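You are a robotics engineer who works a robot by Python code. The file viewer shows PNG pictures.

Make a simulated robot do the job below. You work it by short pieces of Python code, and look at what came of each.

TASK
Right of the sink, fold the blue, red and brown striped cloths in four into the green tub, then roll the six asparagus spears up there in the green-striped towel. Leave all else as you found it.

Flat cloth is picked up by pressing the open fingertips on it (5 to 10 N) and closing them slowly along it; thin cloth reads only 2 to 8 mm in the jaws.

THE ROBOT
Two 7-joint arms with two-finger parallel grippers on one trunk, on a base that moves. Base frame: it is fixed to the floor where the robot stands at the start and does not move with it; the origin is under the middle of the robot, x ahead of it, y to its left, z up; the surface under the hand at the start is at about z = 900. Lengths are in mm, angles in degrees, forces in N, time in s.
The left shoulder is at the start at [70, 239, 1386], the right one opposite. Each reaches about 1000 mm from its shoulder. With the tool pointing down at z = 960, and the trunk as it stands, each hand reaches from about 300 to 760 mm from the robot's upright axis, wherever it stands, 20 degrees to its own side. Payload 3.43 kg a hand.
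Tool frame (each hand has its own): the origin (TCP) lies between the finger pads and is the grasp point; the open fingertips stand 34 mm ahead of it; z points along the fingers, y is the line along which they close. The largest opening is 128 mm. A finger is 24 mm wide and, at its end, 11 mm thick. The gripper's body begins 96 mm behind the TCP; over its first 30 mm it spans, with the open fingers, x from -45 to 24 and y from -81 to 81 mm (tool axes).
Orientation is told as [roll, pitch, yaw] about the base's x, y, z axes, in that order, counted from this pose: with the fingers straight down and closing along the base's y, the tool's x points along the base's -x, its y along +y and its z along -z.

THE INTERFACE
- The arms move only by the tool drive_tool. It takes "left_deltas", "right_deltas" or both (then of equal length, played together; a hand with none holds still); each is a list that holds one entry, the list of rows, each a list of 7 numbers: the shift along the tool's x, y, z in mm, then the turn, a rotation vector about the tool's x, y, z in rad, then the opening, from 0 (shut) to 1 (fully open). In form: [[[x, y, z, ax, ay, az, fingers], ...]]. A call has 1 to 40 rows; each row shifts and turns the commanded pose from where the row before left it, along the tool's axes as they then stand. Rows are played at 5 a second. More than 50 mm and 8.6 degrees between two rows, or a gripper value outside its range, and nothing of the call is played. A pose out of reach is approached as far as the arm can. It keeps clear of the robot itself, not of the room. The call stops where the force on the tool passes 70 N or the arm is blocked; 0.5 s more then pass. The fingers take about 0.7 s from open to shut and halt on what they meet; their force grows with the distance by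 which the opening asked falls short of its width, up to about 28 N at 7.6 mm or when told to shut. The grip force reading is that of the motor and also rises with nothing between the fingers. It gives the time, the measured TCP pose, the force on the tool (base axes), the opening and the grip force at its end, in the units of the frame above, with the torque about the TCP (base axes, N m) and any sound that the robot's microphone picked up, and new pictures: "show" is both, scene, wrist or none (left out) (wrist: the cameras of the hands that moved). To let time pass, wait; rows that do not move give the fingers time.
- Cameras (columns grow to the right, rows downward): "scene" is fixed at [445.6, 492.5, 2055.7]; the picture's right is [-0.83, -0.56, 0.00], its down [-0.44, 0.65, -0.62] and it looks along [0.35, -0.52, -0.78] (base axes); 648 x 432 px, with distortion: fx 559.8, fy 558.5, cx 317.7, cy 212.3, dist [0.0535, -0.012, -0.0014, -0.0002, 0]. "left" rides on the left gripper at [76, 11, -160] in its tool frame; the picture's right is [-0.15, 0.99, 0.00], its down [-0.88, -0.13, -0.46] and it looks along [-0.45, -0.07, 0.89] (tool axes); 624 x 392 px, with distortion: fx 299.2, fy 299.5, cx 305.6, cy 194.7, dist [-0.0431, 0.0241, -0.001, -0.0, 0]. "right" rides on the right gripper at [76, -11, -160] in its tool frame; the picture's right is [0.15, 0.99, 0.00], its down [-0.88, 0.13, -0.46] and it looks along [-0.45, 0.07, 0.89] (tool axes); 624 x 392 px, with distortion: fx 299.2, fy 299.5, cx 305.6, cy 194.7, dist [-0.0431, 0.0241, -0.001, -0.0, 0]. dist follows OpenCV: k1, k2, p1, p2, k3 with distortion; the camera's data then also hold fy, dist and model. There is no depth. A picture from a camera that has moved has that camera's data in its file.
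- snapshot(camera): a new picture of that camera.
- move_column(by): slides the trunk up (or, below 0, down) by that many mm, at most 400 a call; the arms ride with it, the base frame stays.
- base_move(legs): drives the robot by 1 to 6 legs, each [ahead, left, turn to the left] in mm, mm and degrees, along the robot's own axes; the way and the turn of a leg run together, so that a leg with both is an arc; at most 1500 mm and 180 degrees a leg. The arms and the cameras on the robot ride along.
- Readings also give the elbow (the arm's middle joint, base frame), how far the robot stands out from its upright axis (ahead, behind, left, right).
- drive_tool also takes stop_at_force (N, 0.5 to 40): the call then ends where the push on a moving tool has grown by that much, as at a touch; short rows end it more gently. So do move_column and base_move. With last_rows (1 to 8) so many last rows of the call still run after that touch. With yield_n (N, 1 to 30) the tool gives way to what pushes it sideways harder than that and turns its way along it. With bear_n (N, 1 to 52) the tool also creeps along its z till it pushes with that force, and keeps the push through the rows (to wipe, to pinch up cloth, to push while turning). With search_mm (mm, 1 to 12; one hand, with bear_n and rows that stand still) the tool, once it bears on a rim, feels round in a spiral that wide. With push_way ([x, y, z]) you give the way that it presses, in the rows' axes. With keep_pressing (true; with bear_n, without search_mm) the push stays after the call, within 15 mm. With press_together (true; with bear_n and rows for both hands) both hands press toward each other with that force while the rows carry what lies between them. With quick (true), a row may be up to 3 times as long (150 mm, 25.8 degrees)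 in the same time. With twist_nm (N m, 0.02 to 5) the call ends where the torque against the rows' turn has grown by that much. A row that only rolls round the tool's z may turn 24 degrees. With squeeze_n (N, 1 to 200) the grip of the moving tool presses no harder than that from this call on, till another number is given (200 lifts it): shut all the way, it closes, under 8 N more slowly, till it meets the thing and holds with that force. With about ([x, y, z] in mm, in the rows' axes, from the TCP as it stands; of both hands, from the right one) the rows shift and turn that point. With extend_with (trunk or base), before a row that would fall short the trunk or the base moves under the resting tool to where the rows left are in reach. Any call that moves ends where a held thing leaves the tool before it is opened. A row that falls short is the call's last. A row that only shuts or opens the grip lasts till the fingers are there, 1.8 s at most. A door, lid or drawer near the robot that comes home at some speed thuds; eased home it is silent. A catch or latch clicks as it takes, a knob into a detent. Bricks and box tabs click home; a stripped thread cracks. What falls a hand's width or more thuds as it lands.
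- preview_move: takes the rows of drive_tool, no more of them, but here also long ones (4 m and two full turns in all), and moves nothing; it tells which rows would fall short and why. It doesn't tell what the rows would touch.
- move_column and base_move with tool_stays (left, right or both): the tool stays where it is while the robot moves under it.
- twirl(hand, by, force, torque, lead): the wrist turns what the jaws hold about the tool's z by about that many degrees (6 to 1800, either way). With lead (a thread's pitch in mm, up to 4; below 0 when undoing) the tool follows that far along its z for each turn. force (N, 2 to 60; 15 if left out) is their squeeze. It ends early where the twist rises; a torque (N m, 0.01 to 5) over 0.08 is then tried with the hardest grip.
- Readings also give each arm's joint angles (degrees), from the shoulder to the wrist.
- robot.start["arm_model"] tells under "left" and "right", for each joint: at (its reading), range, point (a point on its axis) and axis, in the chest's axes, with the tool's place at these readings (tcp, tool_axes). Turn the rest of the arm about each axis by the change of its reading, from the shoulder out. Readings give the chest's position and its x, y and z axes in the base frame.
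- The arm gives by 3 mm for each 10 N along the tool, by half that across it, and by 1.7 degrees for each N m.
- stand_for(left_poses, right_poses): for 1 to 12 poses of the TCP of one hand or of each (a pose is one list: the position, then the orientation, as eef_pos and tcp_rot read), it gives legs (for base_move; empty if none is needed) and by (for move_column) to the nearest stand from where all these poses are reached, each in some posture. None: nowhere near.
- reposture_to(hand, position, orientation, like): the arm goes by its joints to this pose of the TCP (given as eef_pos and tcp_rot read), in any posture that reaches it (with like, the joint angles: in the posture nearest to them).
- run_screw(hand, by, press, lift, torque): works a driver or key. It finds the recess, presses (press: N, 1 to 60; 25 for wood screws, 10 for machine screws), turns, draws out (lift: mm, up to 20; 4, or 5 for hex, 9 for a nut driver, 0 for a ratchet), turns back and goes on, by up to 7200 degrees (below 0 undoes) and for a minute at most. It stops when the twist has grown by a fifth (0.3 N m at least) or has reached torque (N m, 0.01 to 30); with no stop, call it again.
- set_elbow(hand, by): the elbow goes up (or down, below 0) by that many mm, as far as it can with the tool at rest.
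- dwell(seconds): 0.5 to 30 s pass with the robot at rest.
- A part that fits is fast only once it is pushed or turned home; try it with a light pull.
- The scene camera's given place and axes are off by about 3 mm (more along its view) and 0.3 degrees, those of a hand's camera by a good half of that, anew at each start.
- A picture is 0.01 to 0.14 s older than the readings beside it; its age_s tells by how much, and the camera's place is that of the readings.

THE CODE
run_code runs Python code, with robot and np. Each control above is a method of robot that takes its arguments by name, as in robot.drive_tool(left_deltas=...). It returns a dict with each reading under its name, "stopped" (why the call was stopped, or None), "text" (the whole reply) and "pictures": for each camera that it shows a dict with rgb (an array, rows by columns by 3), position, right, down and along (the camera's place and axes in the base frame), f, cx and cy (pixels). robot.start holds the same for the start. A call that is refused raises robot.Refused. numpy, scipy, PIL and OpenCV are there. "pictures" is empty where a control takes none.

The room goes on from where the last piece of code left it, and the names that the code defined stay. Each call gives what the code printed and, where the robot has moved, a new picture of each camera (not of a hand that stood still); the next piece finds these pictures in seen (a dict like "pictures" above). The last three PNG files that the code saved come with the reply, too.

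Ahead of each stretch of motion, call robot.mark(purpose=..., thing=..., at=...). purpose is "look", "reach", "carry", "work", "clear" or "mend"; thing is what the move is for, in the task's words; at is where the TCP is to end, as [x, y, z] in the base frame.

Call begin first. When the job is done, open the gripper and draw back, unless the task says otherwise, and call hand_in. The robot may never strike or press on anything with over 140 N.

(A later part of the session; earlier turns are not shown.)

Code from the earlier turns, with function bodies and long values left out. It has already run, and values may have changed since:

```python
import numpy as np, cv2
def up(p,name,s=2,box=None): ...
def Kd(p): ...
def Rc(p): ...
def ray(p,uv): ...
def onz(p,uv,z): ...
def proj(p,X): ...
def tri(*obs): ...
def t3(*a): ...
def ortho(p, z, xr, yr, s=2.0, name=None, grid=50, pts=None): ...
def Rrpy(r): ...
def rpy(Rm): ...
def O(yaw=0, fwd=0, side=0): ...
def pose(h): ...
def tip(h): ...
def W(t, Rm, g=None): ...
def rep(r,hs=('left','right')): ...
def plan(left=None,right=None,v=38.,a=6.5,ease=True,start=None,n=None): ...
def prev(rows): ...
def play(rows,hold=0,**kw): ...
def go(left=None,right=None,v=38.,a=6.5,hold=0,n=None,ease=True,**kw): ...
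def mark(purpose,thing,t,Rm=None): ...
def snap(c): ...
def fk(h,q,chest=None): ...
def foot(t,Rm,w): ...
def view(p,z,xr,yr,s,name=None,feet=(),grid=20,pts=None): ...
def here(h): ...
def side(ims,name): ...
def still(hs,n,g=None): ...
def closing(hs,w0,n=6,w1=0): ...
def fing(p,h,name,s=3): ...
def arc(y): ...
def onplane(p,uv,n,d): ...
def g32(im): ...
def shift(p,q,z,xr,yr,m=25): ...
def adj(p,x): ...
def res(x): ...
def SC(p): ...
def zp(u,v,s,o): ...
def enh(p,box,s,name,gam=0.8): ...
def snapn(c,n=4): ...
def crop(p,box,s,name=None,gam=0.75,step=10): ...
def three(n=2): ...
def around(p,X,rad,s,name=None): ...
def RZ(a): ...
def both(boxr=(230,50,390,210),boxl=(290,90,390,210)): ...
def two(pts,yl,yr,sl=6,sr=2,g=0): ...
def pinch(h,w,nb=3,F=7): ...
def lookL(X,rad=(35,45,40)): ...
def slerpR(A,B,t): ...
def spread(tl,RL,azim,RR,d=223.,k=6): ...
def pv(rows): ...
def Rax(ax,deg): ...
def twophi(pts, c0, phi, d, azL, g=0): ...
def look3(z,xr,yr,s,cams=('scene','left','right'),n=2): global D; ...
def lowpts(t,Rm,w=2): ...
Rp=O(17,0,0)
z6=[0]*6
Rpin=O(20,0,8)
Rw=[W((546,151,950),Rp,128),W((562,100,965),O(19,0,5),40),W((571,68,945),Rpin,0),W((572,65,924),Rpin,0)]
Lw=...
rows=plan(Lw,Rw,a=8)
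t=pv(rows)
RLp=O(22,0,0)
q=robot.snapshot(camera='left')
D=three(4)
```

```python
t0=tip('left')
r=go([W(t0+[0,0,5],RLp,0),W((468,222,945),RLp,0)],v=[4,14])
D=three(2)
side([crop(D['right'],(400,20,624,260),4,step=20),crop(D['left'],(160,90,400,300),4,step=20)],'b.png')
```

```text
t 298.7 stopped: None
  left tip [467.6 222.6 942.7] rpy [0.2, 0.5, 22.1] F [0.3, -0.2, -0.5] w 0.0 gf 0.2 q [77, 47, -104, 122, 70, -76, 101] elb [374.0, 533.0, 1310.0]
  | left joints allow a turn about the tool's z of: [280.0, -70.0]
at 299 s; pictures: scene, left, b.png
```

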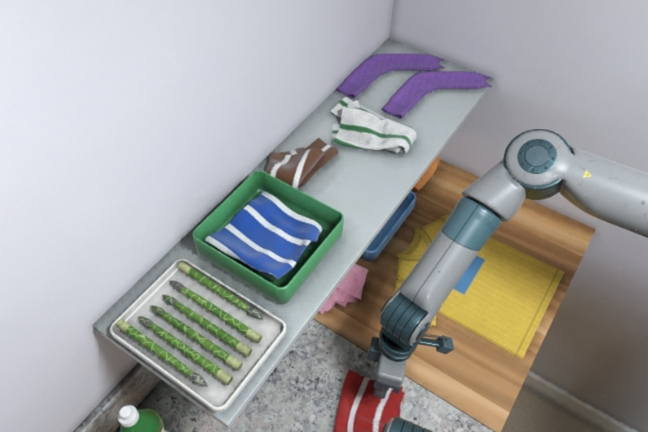

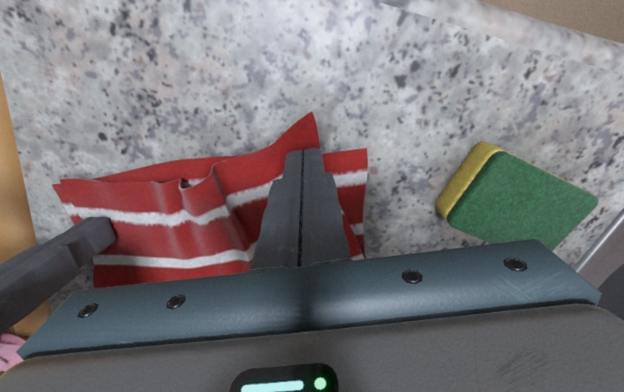

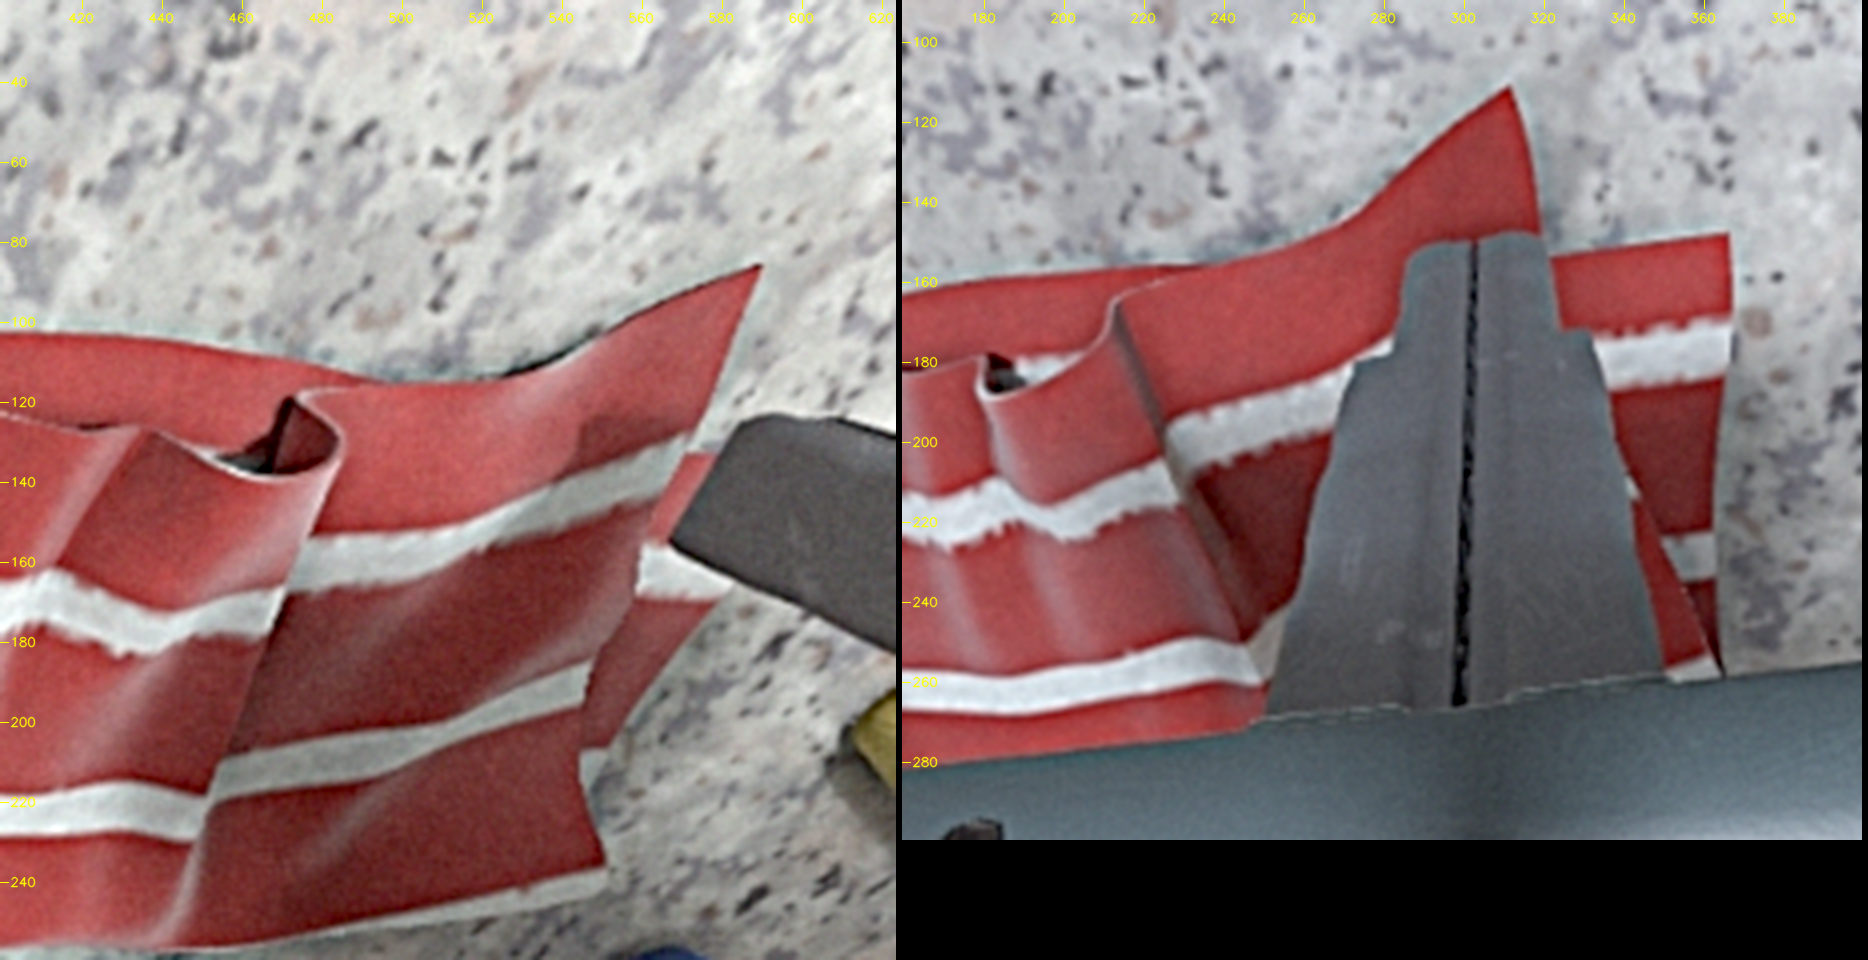

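```python
D=three(4)
Rq=O(28,0,0)
side([view(D[c],917,(420,560),(140,300),5.5,feet=[((464,212,917),Rq,30)]) for c in('left','right')],'a.png')
```

```text
at 299 s; pictures: a.png
```

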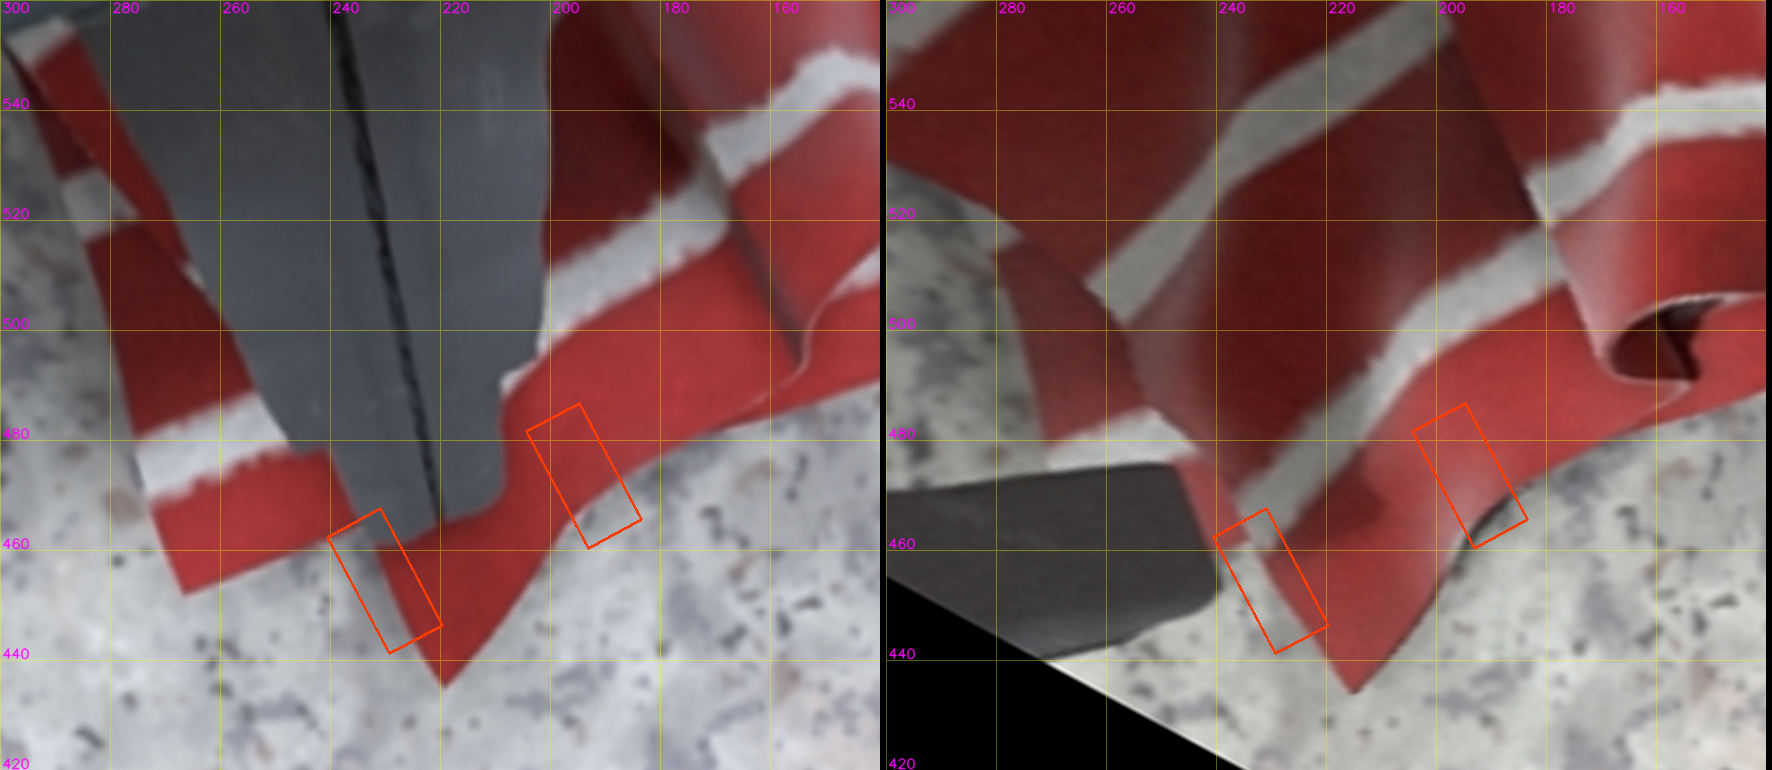

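```python
mark('mend','red striped cloth',(467.5,209.5,917),Rq)
r=go([W((468,212,935),O(26,0,0),30),W((467.5,209.5,919),Rq,30)],v=[6,8])
r=play({'left':[z6+[30/128]]*3+[z6+[18/128],z6+[0.0]]},bear_n=7)
D=three(2)
side([crop(D['right'],(400,20,624,260),4,step=20),crop(D['left'],(160,90,400,300),4,step=20)],'b.png')
```

```text
t 300.4 stopped: None
  left tip [466.9 209.7 918.6] rpy [0.3, -0.2, 27.9] F [0.2, -0.1, 0.6] w 29.1 gf 0.0 q [74, 45, -104, 121, 66, -76, 109] elb [380.0, 519.0, 1290.0]
  | left joints allow a turn about the tool's z of: [290.0, -70.0]
t 306.5 stopped: None
  left tip [468.1 209.2 917.2] rpy [-0.1, -0.1, 27.8] F [-0.4, 0.2, 7.4] w 2.6 gf 13.4 q [73, 45, -103, 121, 66, -75, 108] elb [379.0, 520.0, 1289.0]
  | left_mean force: [-0.21, 0.06, 6.84]
  | right_mean force: [0.19, -0.87, 4.72]
  | left joints allow a turn about the tool's z of: [290.0, -70.0]
at 307 s; pictures: scene, left, b.png
```

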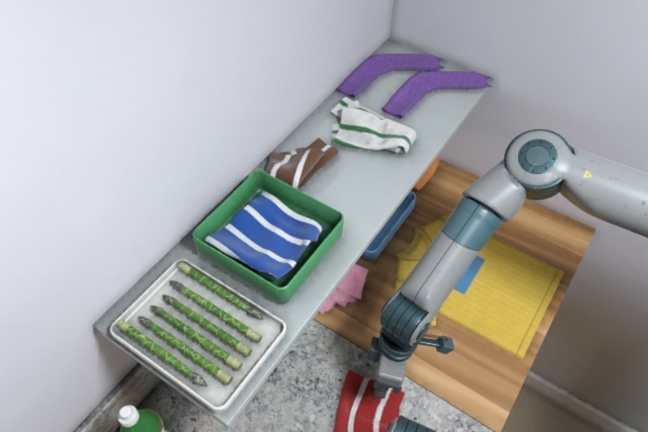

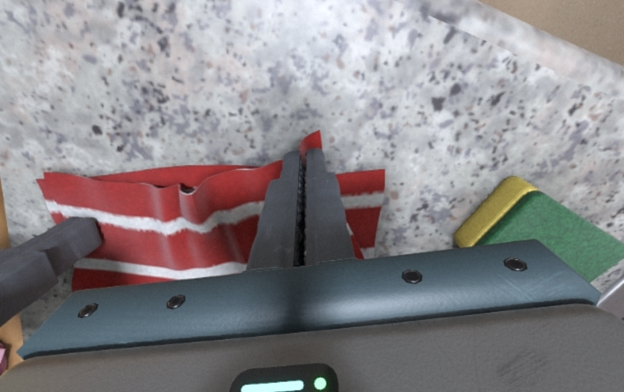

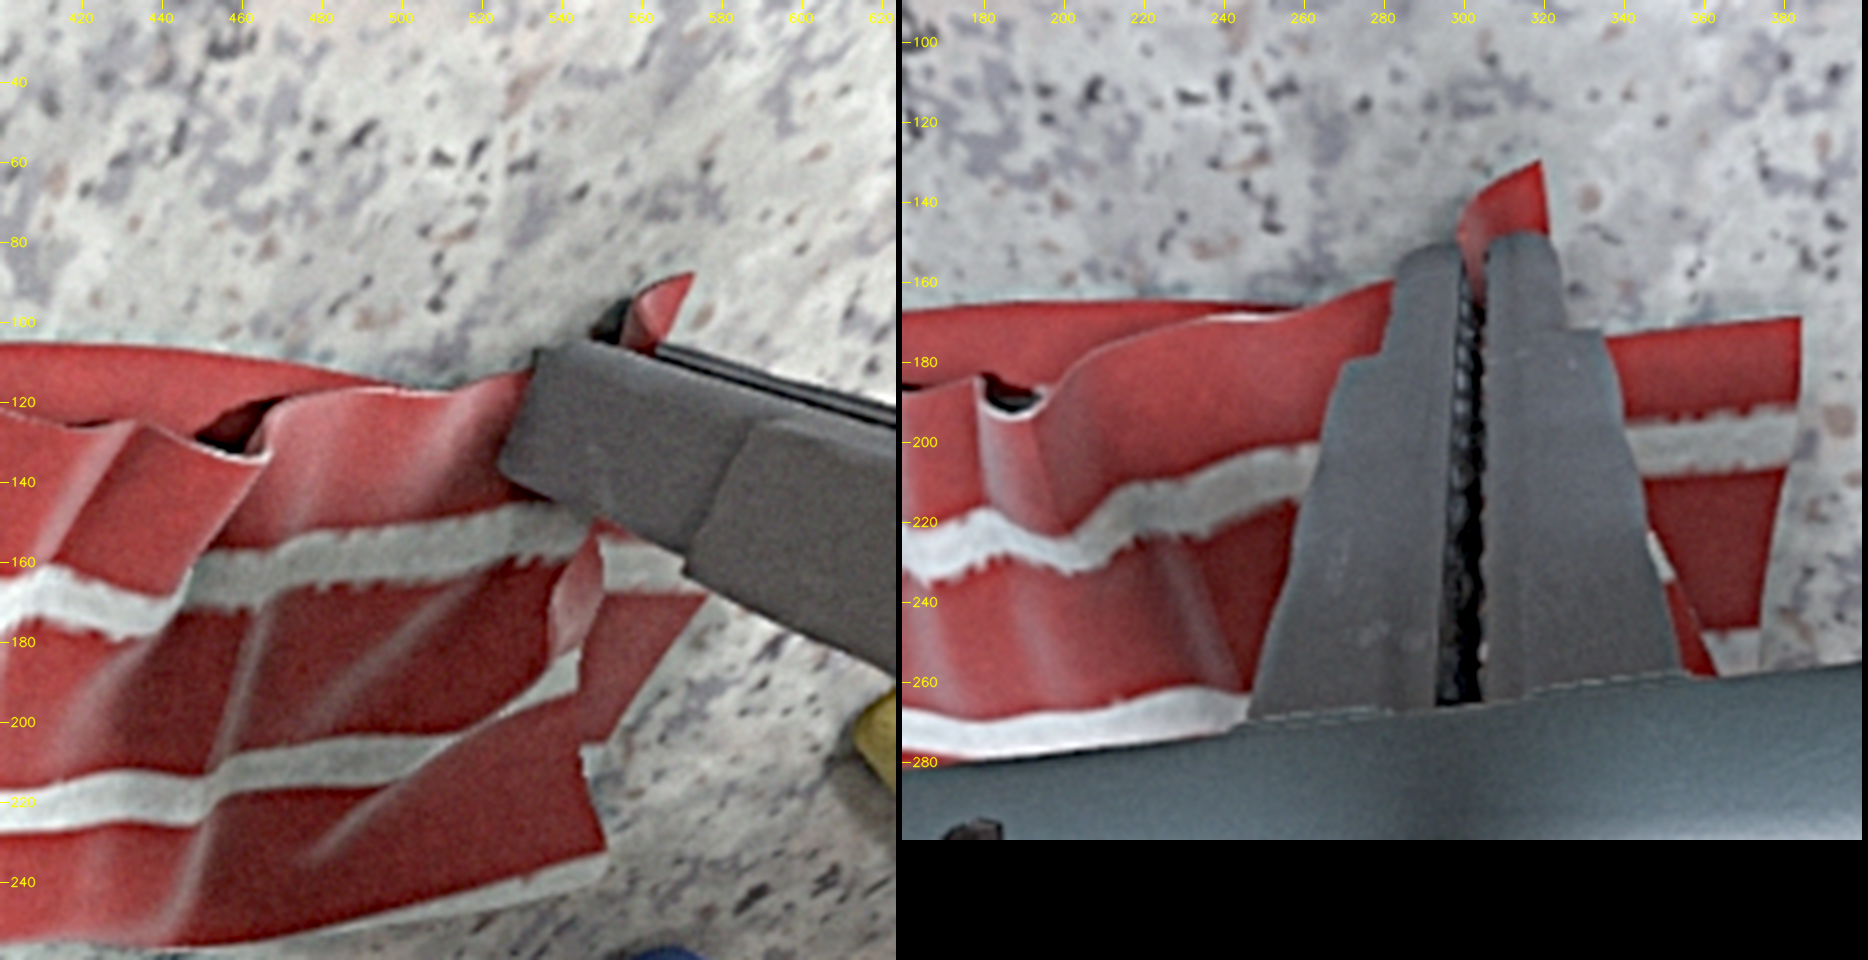

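```python
Rq2=O(17,0,0)
Lw=[W((470,211,926),Rq,0),W((500,228,972),O(24,0,0),0),W((556,241,993),O(20,-4,0),0),W((520,243,968),O(18,0,0),0),W((492,243,940),Rq2,0)]
pin=tip('right');print([round(float(np.linalg.norm(w[0]-pin))) for w in Lw])
rows=plan(Lw,v=[6,20,20,18,14]);t=pv(rows);print(t)
if 'every row' in t:
    mark('mend','red striped cloth',Lw[-1][0],Rq2)
    r=play(rows)
    look3(917,(400,700),(0,330),1.8)
```

```text
[178, 185, 191, 191, 196]
n=15 every row is in reach
t 310.1 stopped: None
  left tip [491.3 243.8 936.9] rpy [0.1, 0.1, 17.2] F [0.5, -0.3, 0.4] w 2.6 gf 13.2 q [77, 49, -104, 118, 70, -74, 91] elb [367.0, 541.0, 1312.0]
  | left joints allow a turn about the tool's z of: [270.0, -80.0]
at 310 s; pictures: scene, left, a.png, b.png
```

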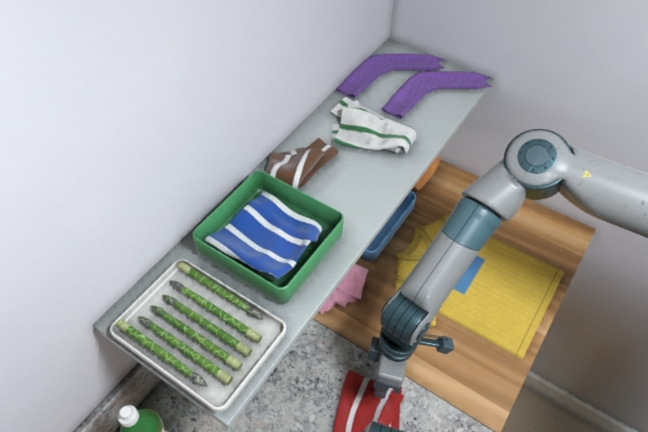

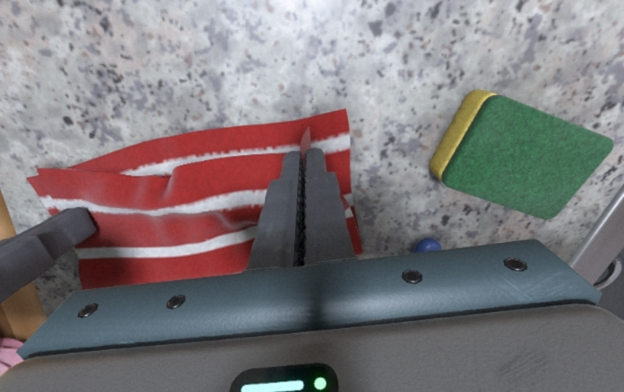

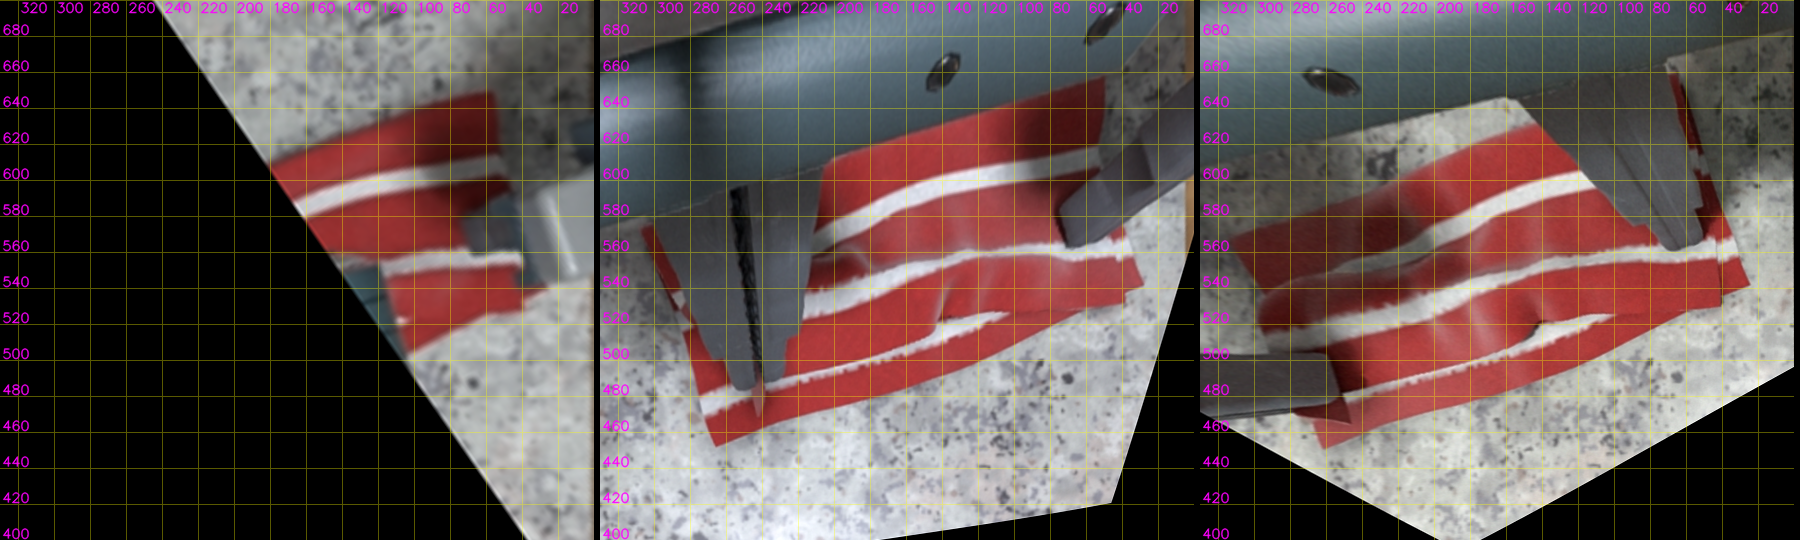

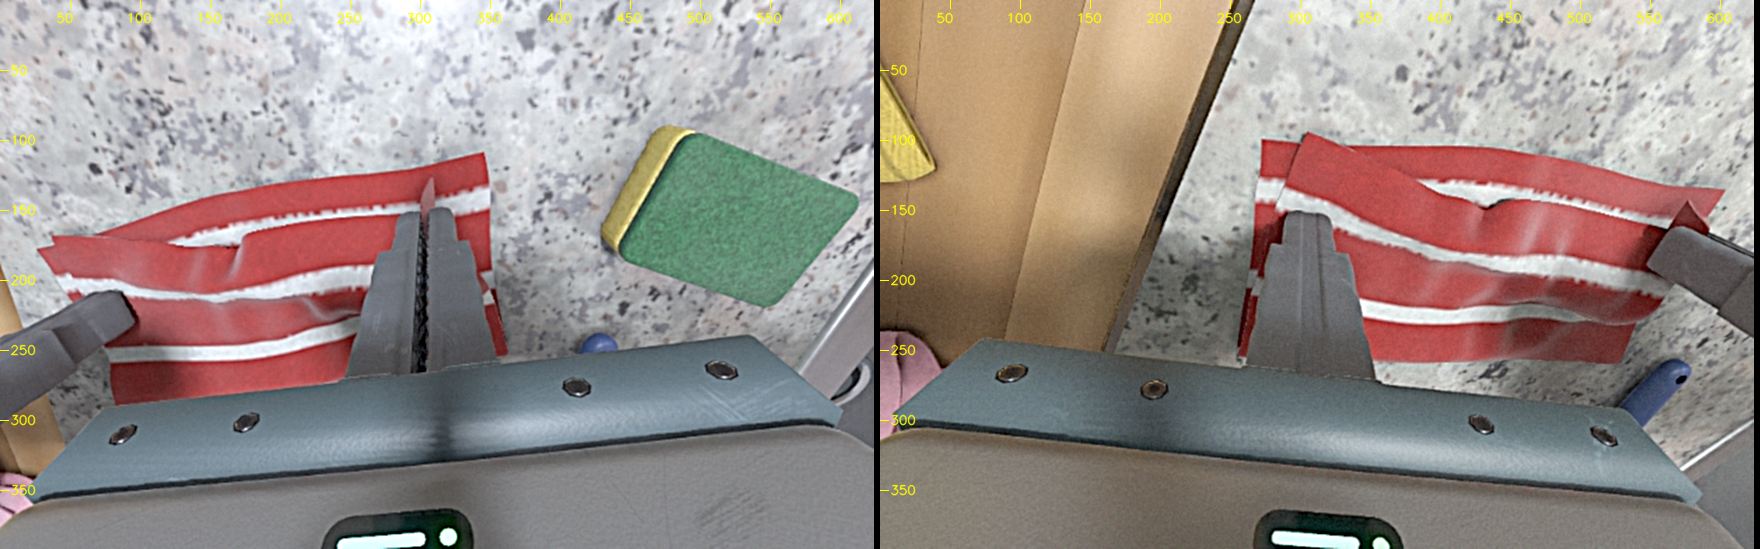

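```python
r=go([W((481,245,928),Rq2,0),W((474,246,921.5),Rq2,0)],v=8)
r=go([W((473,249,921.5),Rq2,22),W((471,254,922),Rq2,40),W((469,258,940),Rq2,40),W((465,270,985),Rq2,40)],v=[2,3,12,25],ease=False)
look3(917,(400,700),(0,330),1.8)
```

```text
t 311.5 stopped: None
  left tip [474.  245.2 922.4] rpy [0.1, 0.1, 17.2] F [0.5, -0.4, 0.2] w 2.6 gf 13.1 q [75, 50, -104, 120, 68, -74, 92] elb [360.0, 544.0, 1303.0]
  | left joints allow a turn about the tool's z of: [270.0, -80.0]
t 313.5 stopped: None
  left tip [465.  270.9 984.5] rpy [0.0, -0.1, 16.7] F [0.4, -0.3, -0.1] w 40.8 gf 0.1 q [81, 55, -103, 126, 73, -77, 90] elb [337.0, 573.0, 1339.9]
  | left joints allow a turn about the tool's z of: [270.0, -80.0]
at 314 s; pictures: scene, left, a.png, b.png
```

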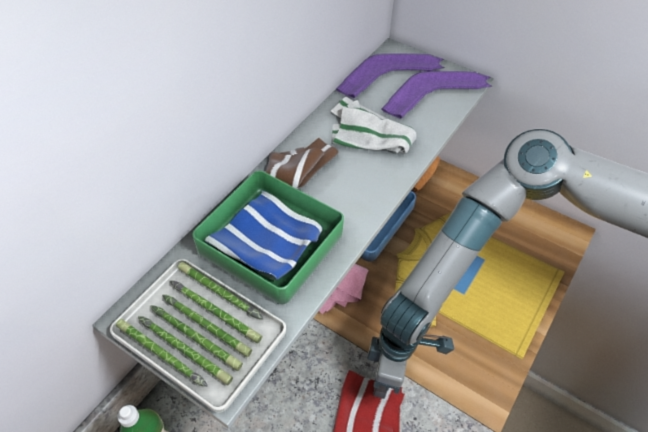

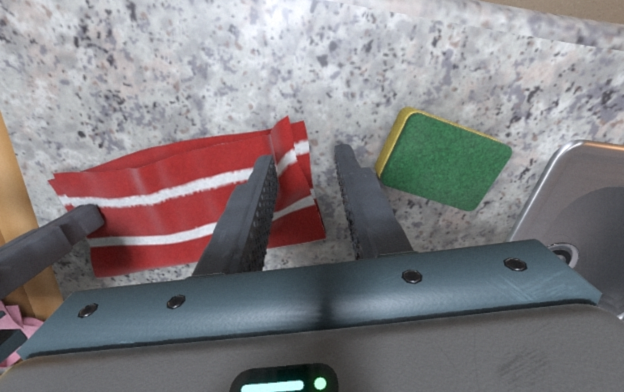

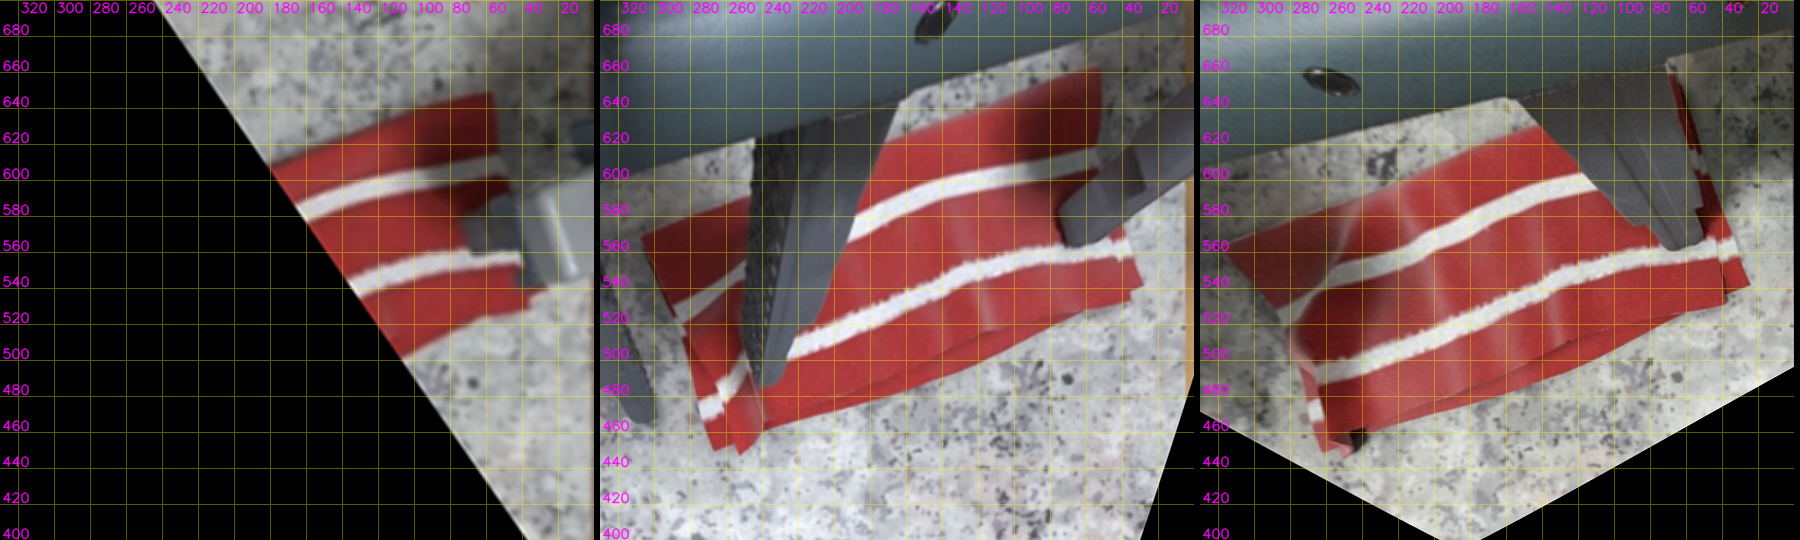

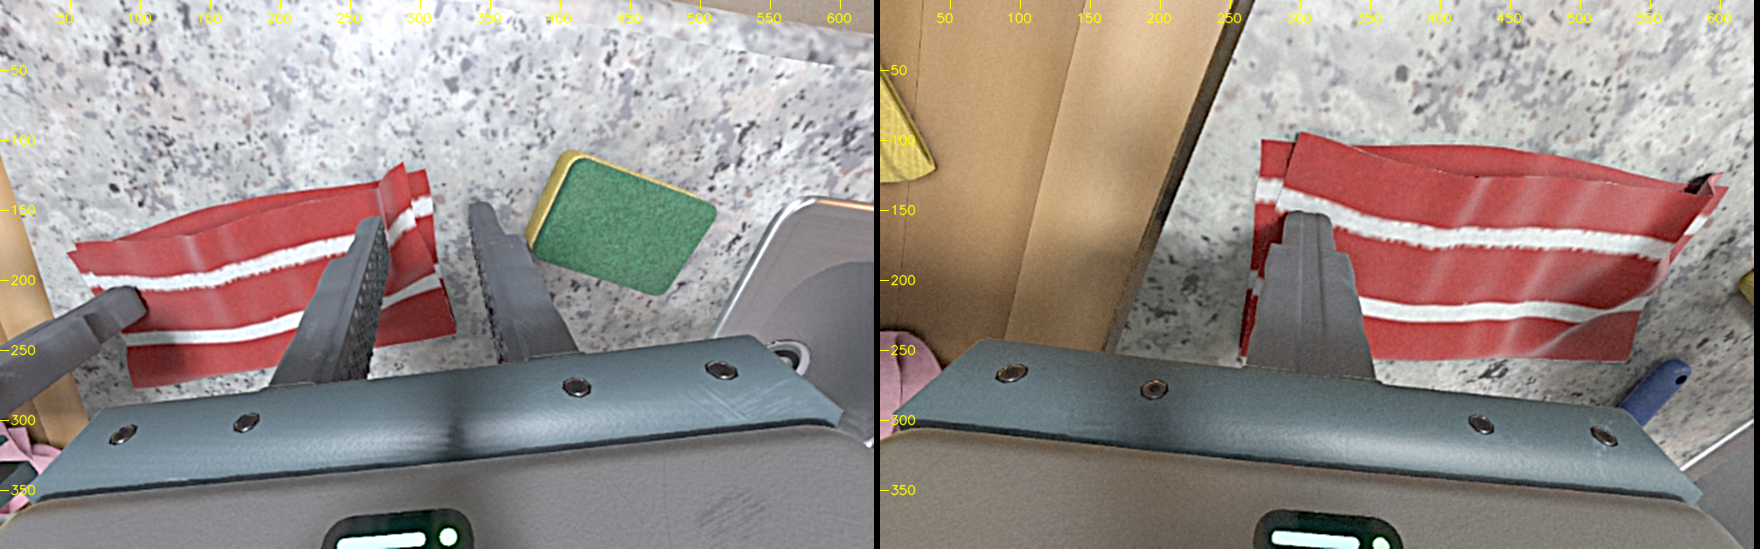

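```python
Rp=O(19,0,0)
Rw=[W((572,66,940),Rpin,10),W((562,115,975),O(20,0,4),50),W((553,158,975),Rp,64)]
Lw=[W((462,285,1010),O(0,0,0),36),W((455,320,1060),O(-50,5,-8),28),W((450,350,1090),O(-90,8,-20),24)]
rows=plan(Lw,Rw,a=8);t=pv(rows);print(t)
if 'every row' in t:
    mark('reach','red striped cloth',Rw[-1][0],Rp)
    r=play(rows)
    D=three(4)
    side([view(D['right'],918,(430,680),(0,330),4)],'a.png')
    side([crop(D['left'],(0,0,624,392),1.4,step=50),crop(D['right'],(0,0,624,392),1.4,step=50)],'b.png')
```

```text
n=15 every row is in reach
t 317.1 stopped: None
  left tip [ 449.9  350.2 1089.9] rpy [8.4, -19.9, -90.2] F [0.9, -0.3, -1.4] w 24.7 gf 0.0 q [89, 83, -97, 130, 92, -63, -44] elb [155.0, 661.0, 1384.0]
  right tip [552.5 158.1 972.5] rpy [0.1, 0.0, 18.9] F [0.6, -0.4, -0.6] w 62.9 gf 0.0 q [92, -9, -118, 78, -82, 63, -114] elb [489.0, -144.0, 1393.0]
  | left joints allow a turn about the tool's z of: [120.0, -210.0]
  | right joints allow a turn about the tool's z of: [260.0, -50.0]
at 317 s; pictures: scene, right, left, a.png, b.png
```

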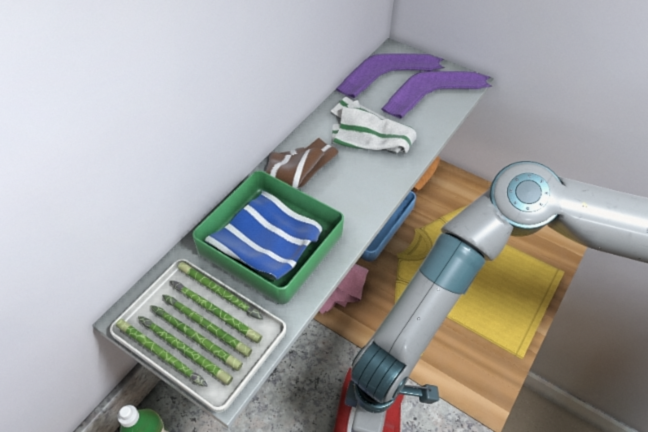

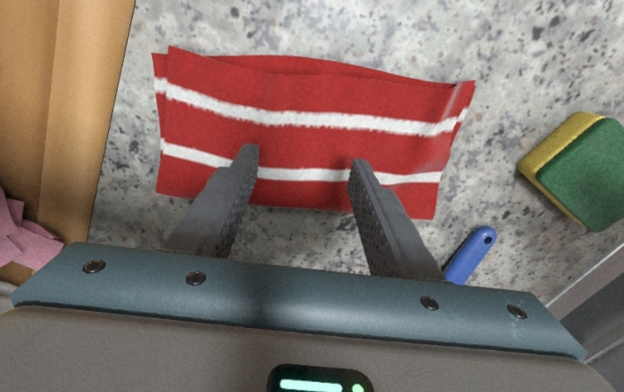

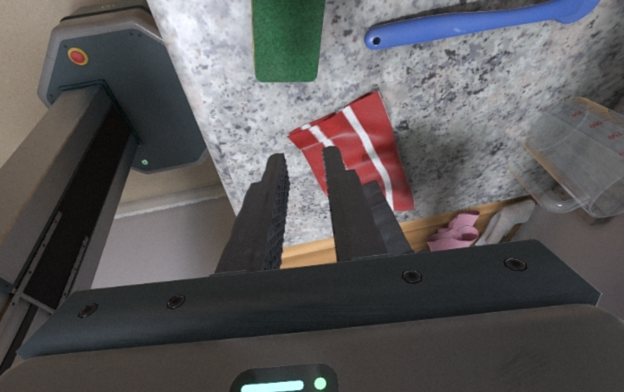

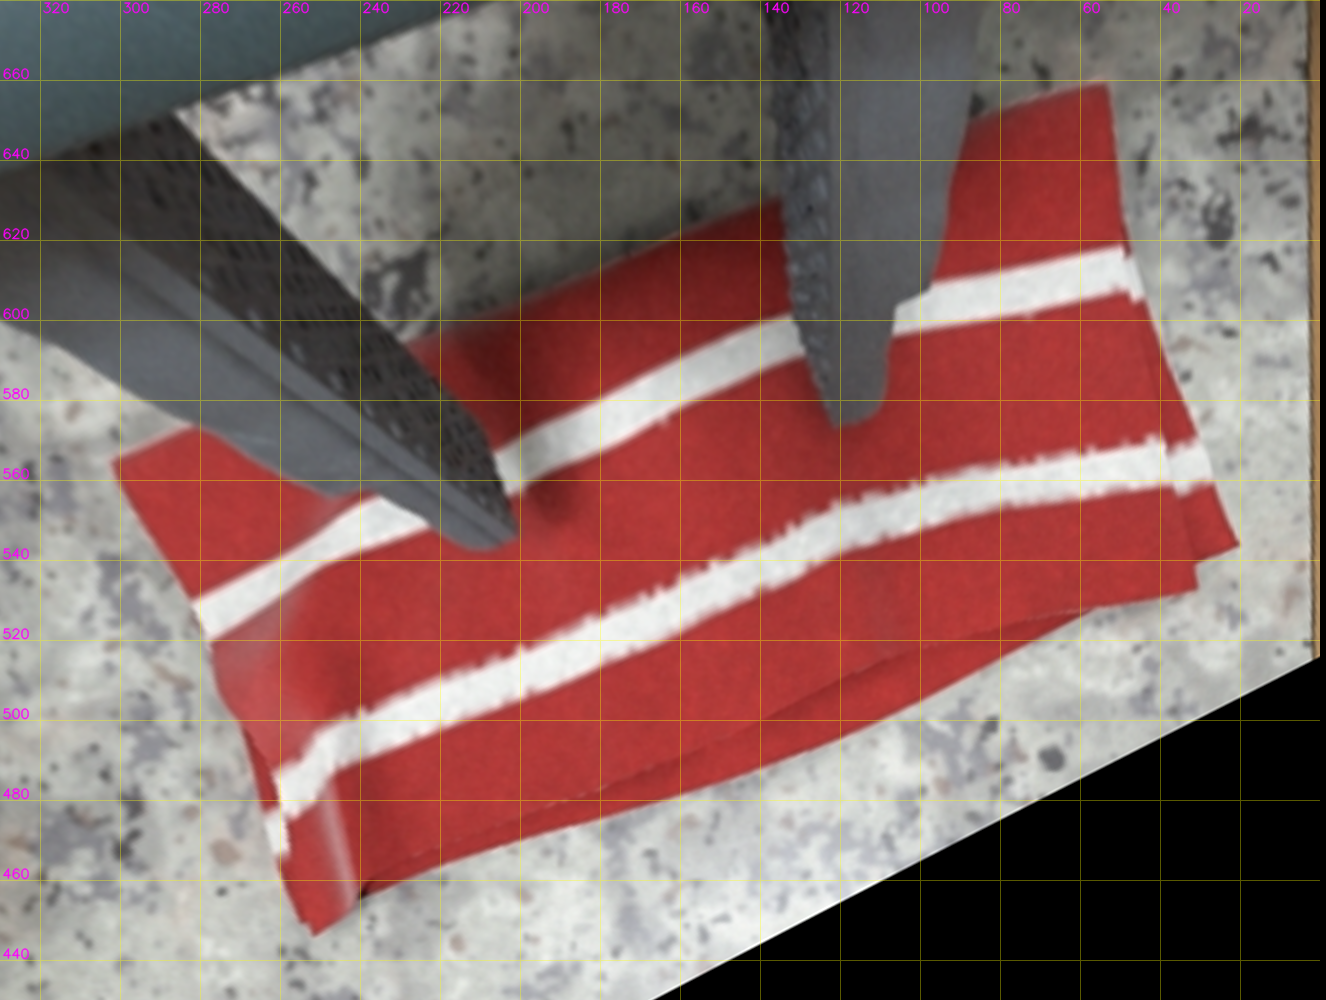

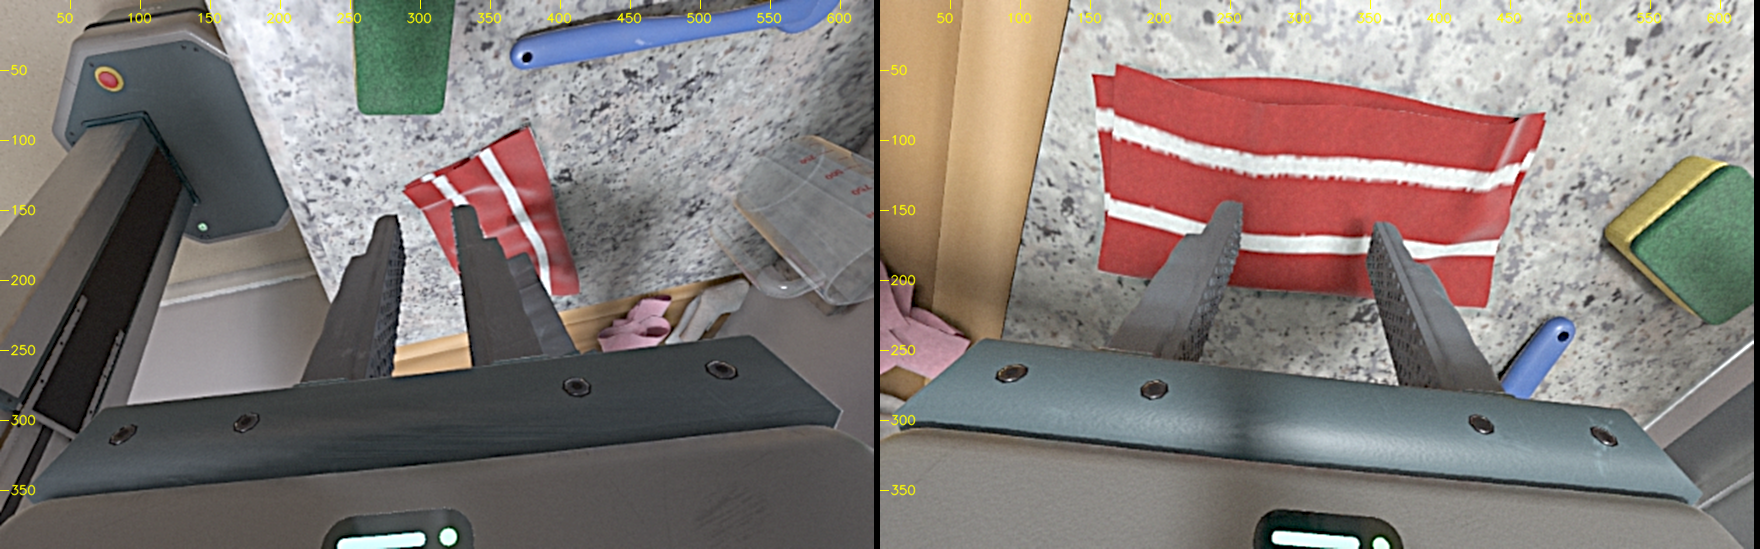

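```python
Rp=O(20,0,0);tp=np.array([558,157.5,919.0])
mark('reach','red striped cloth',tp,Rp)
r=go(right=[W((557,157.5,940),Rp,64),W(tp,Rp,64)],v=[24,14])
r=play({'right':[z6+[64/128]]*3+[z6+[0.0]]*2},bear_n=8,squeeze_n=28)
D=three(2)
side([crop(D['left'],(240,60,480,260),4,step=20),crop(D['right'],(120,20,500,280),3,step=20)],'b.png')
```

```text
t 318.6 stopped: None
  right tip [558.7 157.7 918.9] rpy [0.0, 0.3, 19.8] F [0.1, 0.0, 0.2] w 62.9 gf 0.1 q [88, -11, -121, 73, -83, 60, -117] elb [485.0, -133.0, 1355.0]
  | right joints allow a turn about the tool's z of: [300.0, -50.0]
t 324.5 stopped: None
  right tip [559.3 157.1 916.1] rpy [0.0, 0.3, 19.8] F [-0.1, -0.7, 7.9] w 6.5 gf 4.7 q [87, -11, -121, 72, -83, 60, -118] elb [484.0, -132.0, 1351.0]
  | left_mean force: [0.96, -0.09, -1.3]
  | right_mean force: [-0.15, -0.7, 7.47]
  | right joints allow a turn about the tool's z of: [300.0, -50.0]
at 325 s; pictures: scene, right
```

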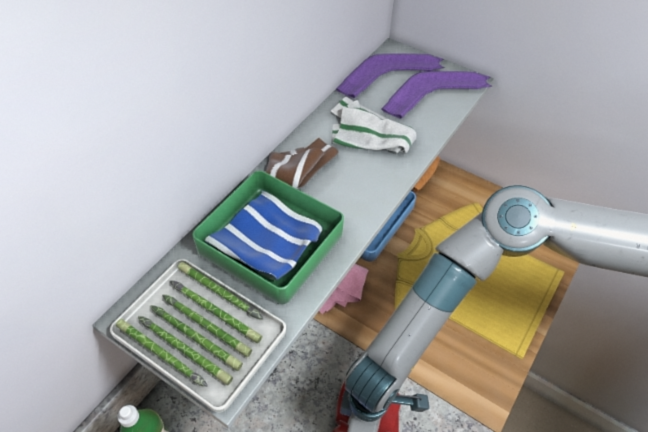

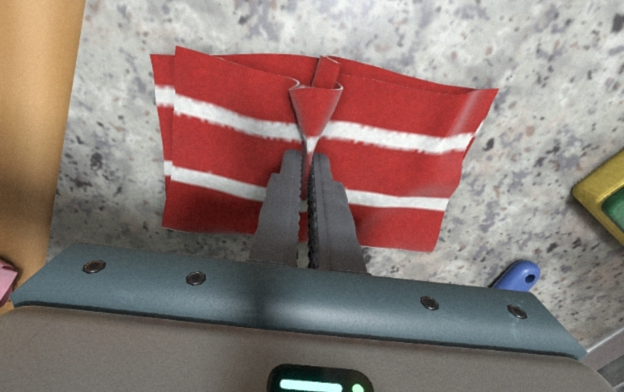

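```python
print(r['text'])
D=three(2)
side([crop(D['left'],(240,60,480,260),4,step=20),crop(D['right'],(200,30,420,280),4,step=20)],'c.png')
```

```text
time: 324.5
left_eef_pos: [444.8, 361.5, 1121.4]
left_tcp_rot: [8.4, -19.9, -90.1]
left_contact_force: [1.2, -0.2, -1.3]
left_mean force: [0.96, -0.09, -1.3]
left_torque: [-0.02, 0.16, -0.08]
left_grip_width: 24.7
left_grasp_force: 0.1
left_joint angles: [89.0, 82.9, -97.2, 129.6, 92.4, -63.6, -43.9]
left_elbow: [154.9, 661.0, 1383.0]
right_eef_pos: [559.5, 157.2, 950.1]
right_tcp_rot: [0.0, 0.3, 19.8]
right_contact_force: [-0.1, -0.7, 7.9]
right_mean force: [-0.15, -0.7, 7.47]
right_torque: [-0.12, 0.0, 0.0]
right_grip_width: 6.5
right_grasp_force: 4.7
right_joint angles: [87.2, -10.7, -120.8, 72.5, -82.9, 60.3, -117.7]
right_elbow: [484.0, -132.0, 1351.0]
right joints allow a turn about the tool's z of: [300.0, -50.0]
trunk travel left (down, up): [-870.0, 70.0]
robot x, y, heading: [-3.5, -0.6, -0.1]
stands out: [610.0, 300.0, 740.0, 310.0]
chest position: [4.1, 3.1, 1388.1]
chest axes: [[1.0, 0.0, -0.003], [0.0, 1.0, -0.0022], [0.003, 0.0022, 1.0]]
at 325 s; pictures: c.png
```

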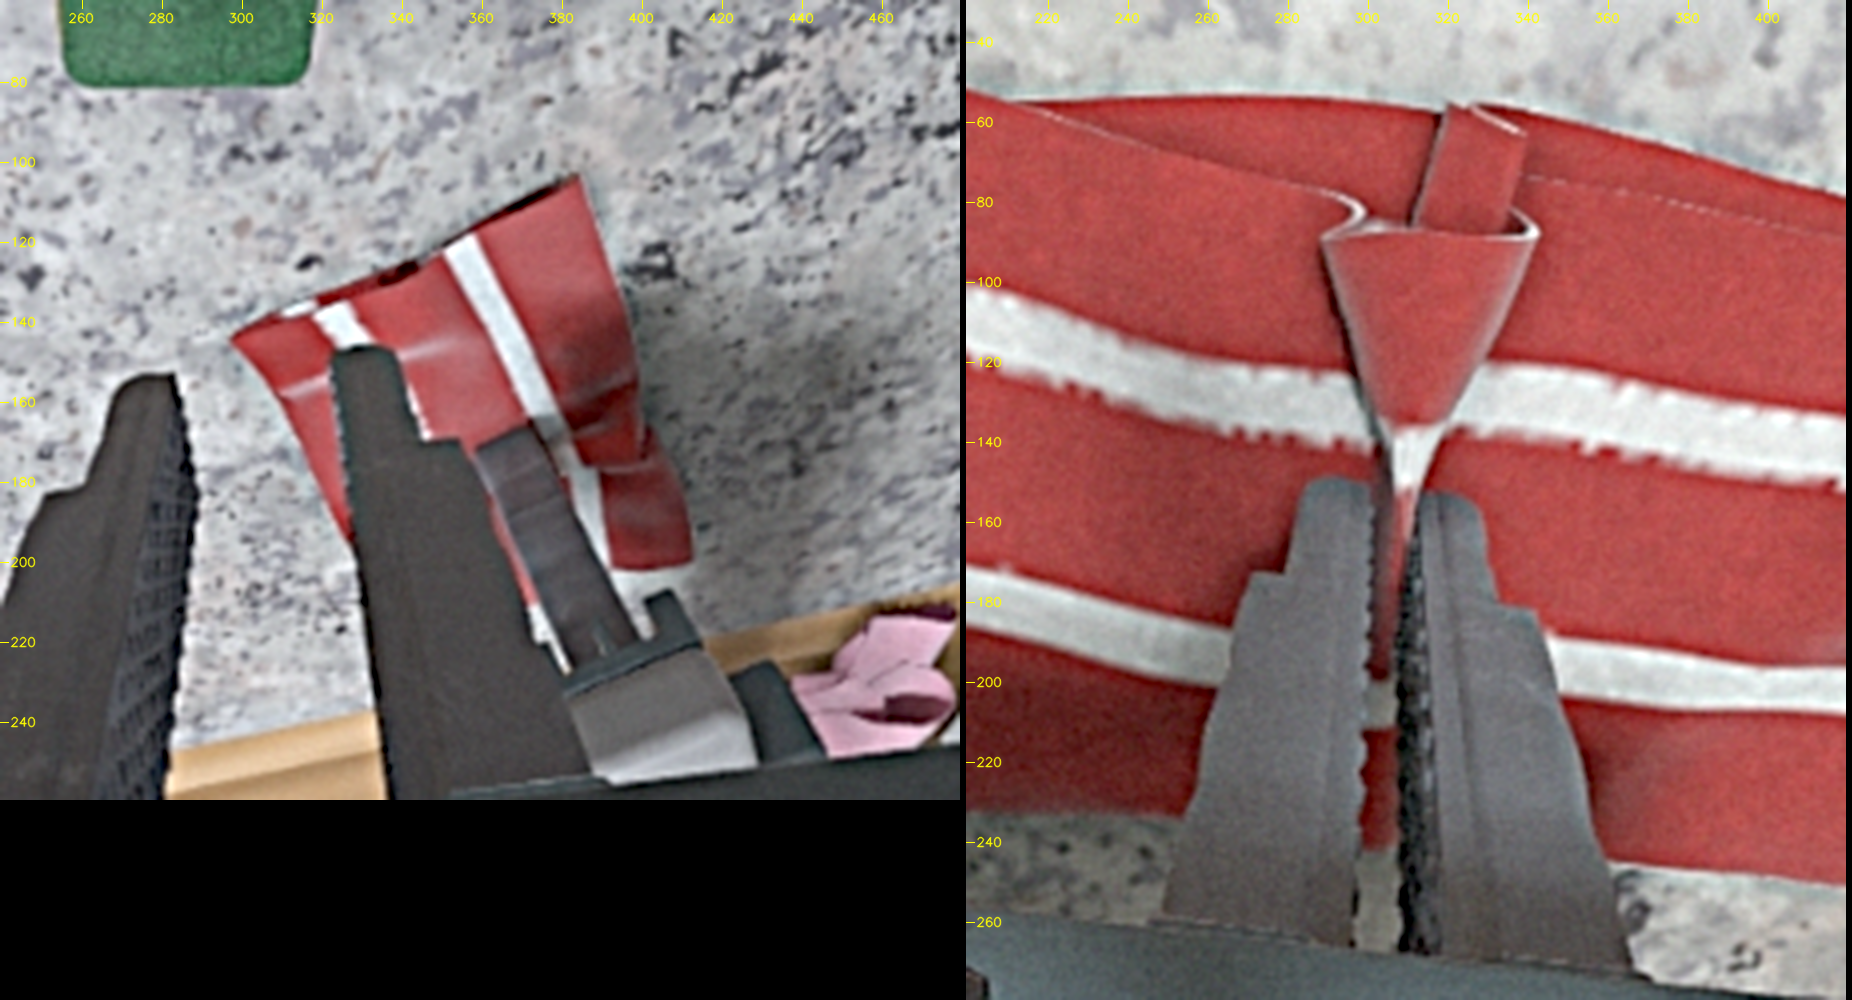

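```python
r=play({'right':[z6+[11/128],z6+[0.0],z6+[0.0]]},squeeze_n=200)
D=three(2)
side([crop(D['left'],(240,60,480,260),4,step=20),crop(D['right'],(200,30,420,280),4,step=20)],'c.png')
```

```text
t 335.4 stopped: None
  right tip [559.8 156.9 916.7] rpy [0.0, 0.2, 19.8] F [-0.3, 0.2, 0.0] w 3.6 gf 8.3 q [87, -11, -121, 73, -83, 60, -118] elb [485.0, -133.0, 1352.0]
  | left_mean force: [0.83, -0.05, -1.29]
  | right_mean force: [0.12, -0.05, 0.42]
  | right joints allow a turn about the tool's z of: [300.0, -50.0]
at 335 s; pictures: scene, c.png
```

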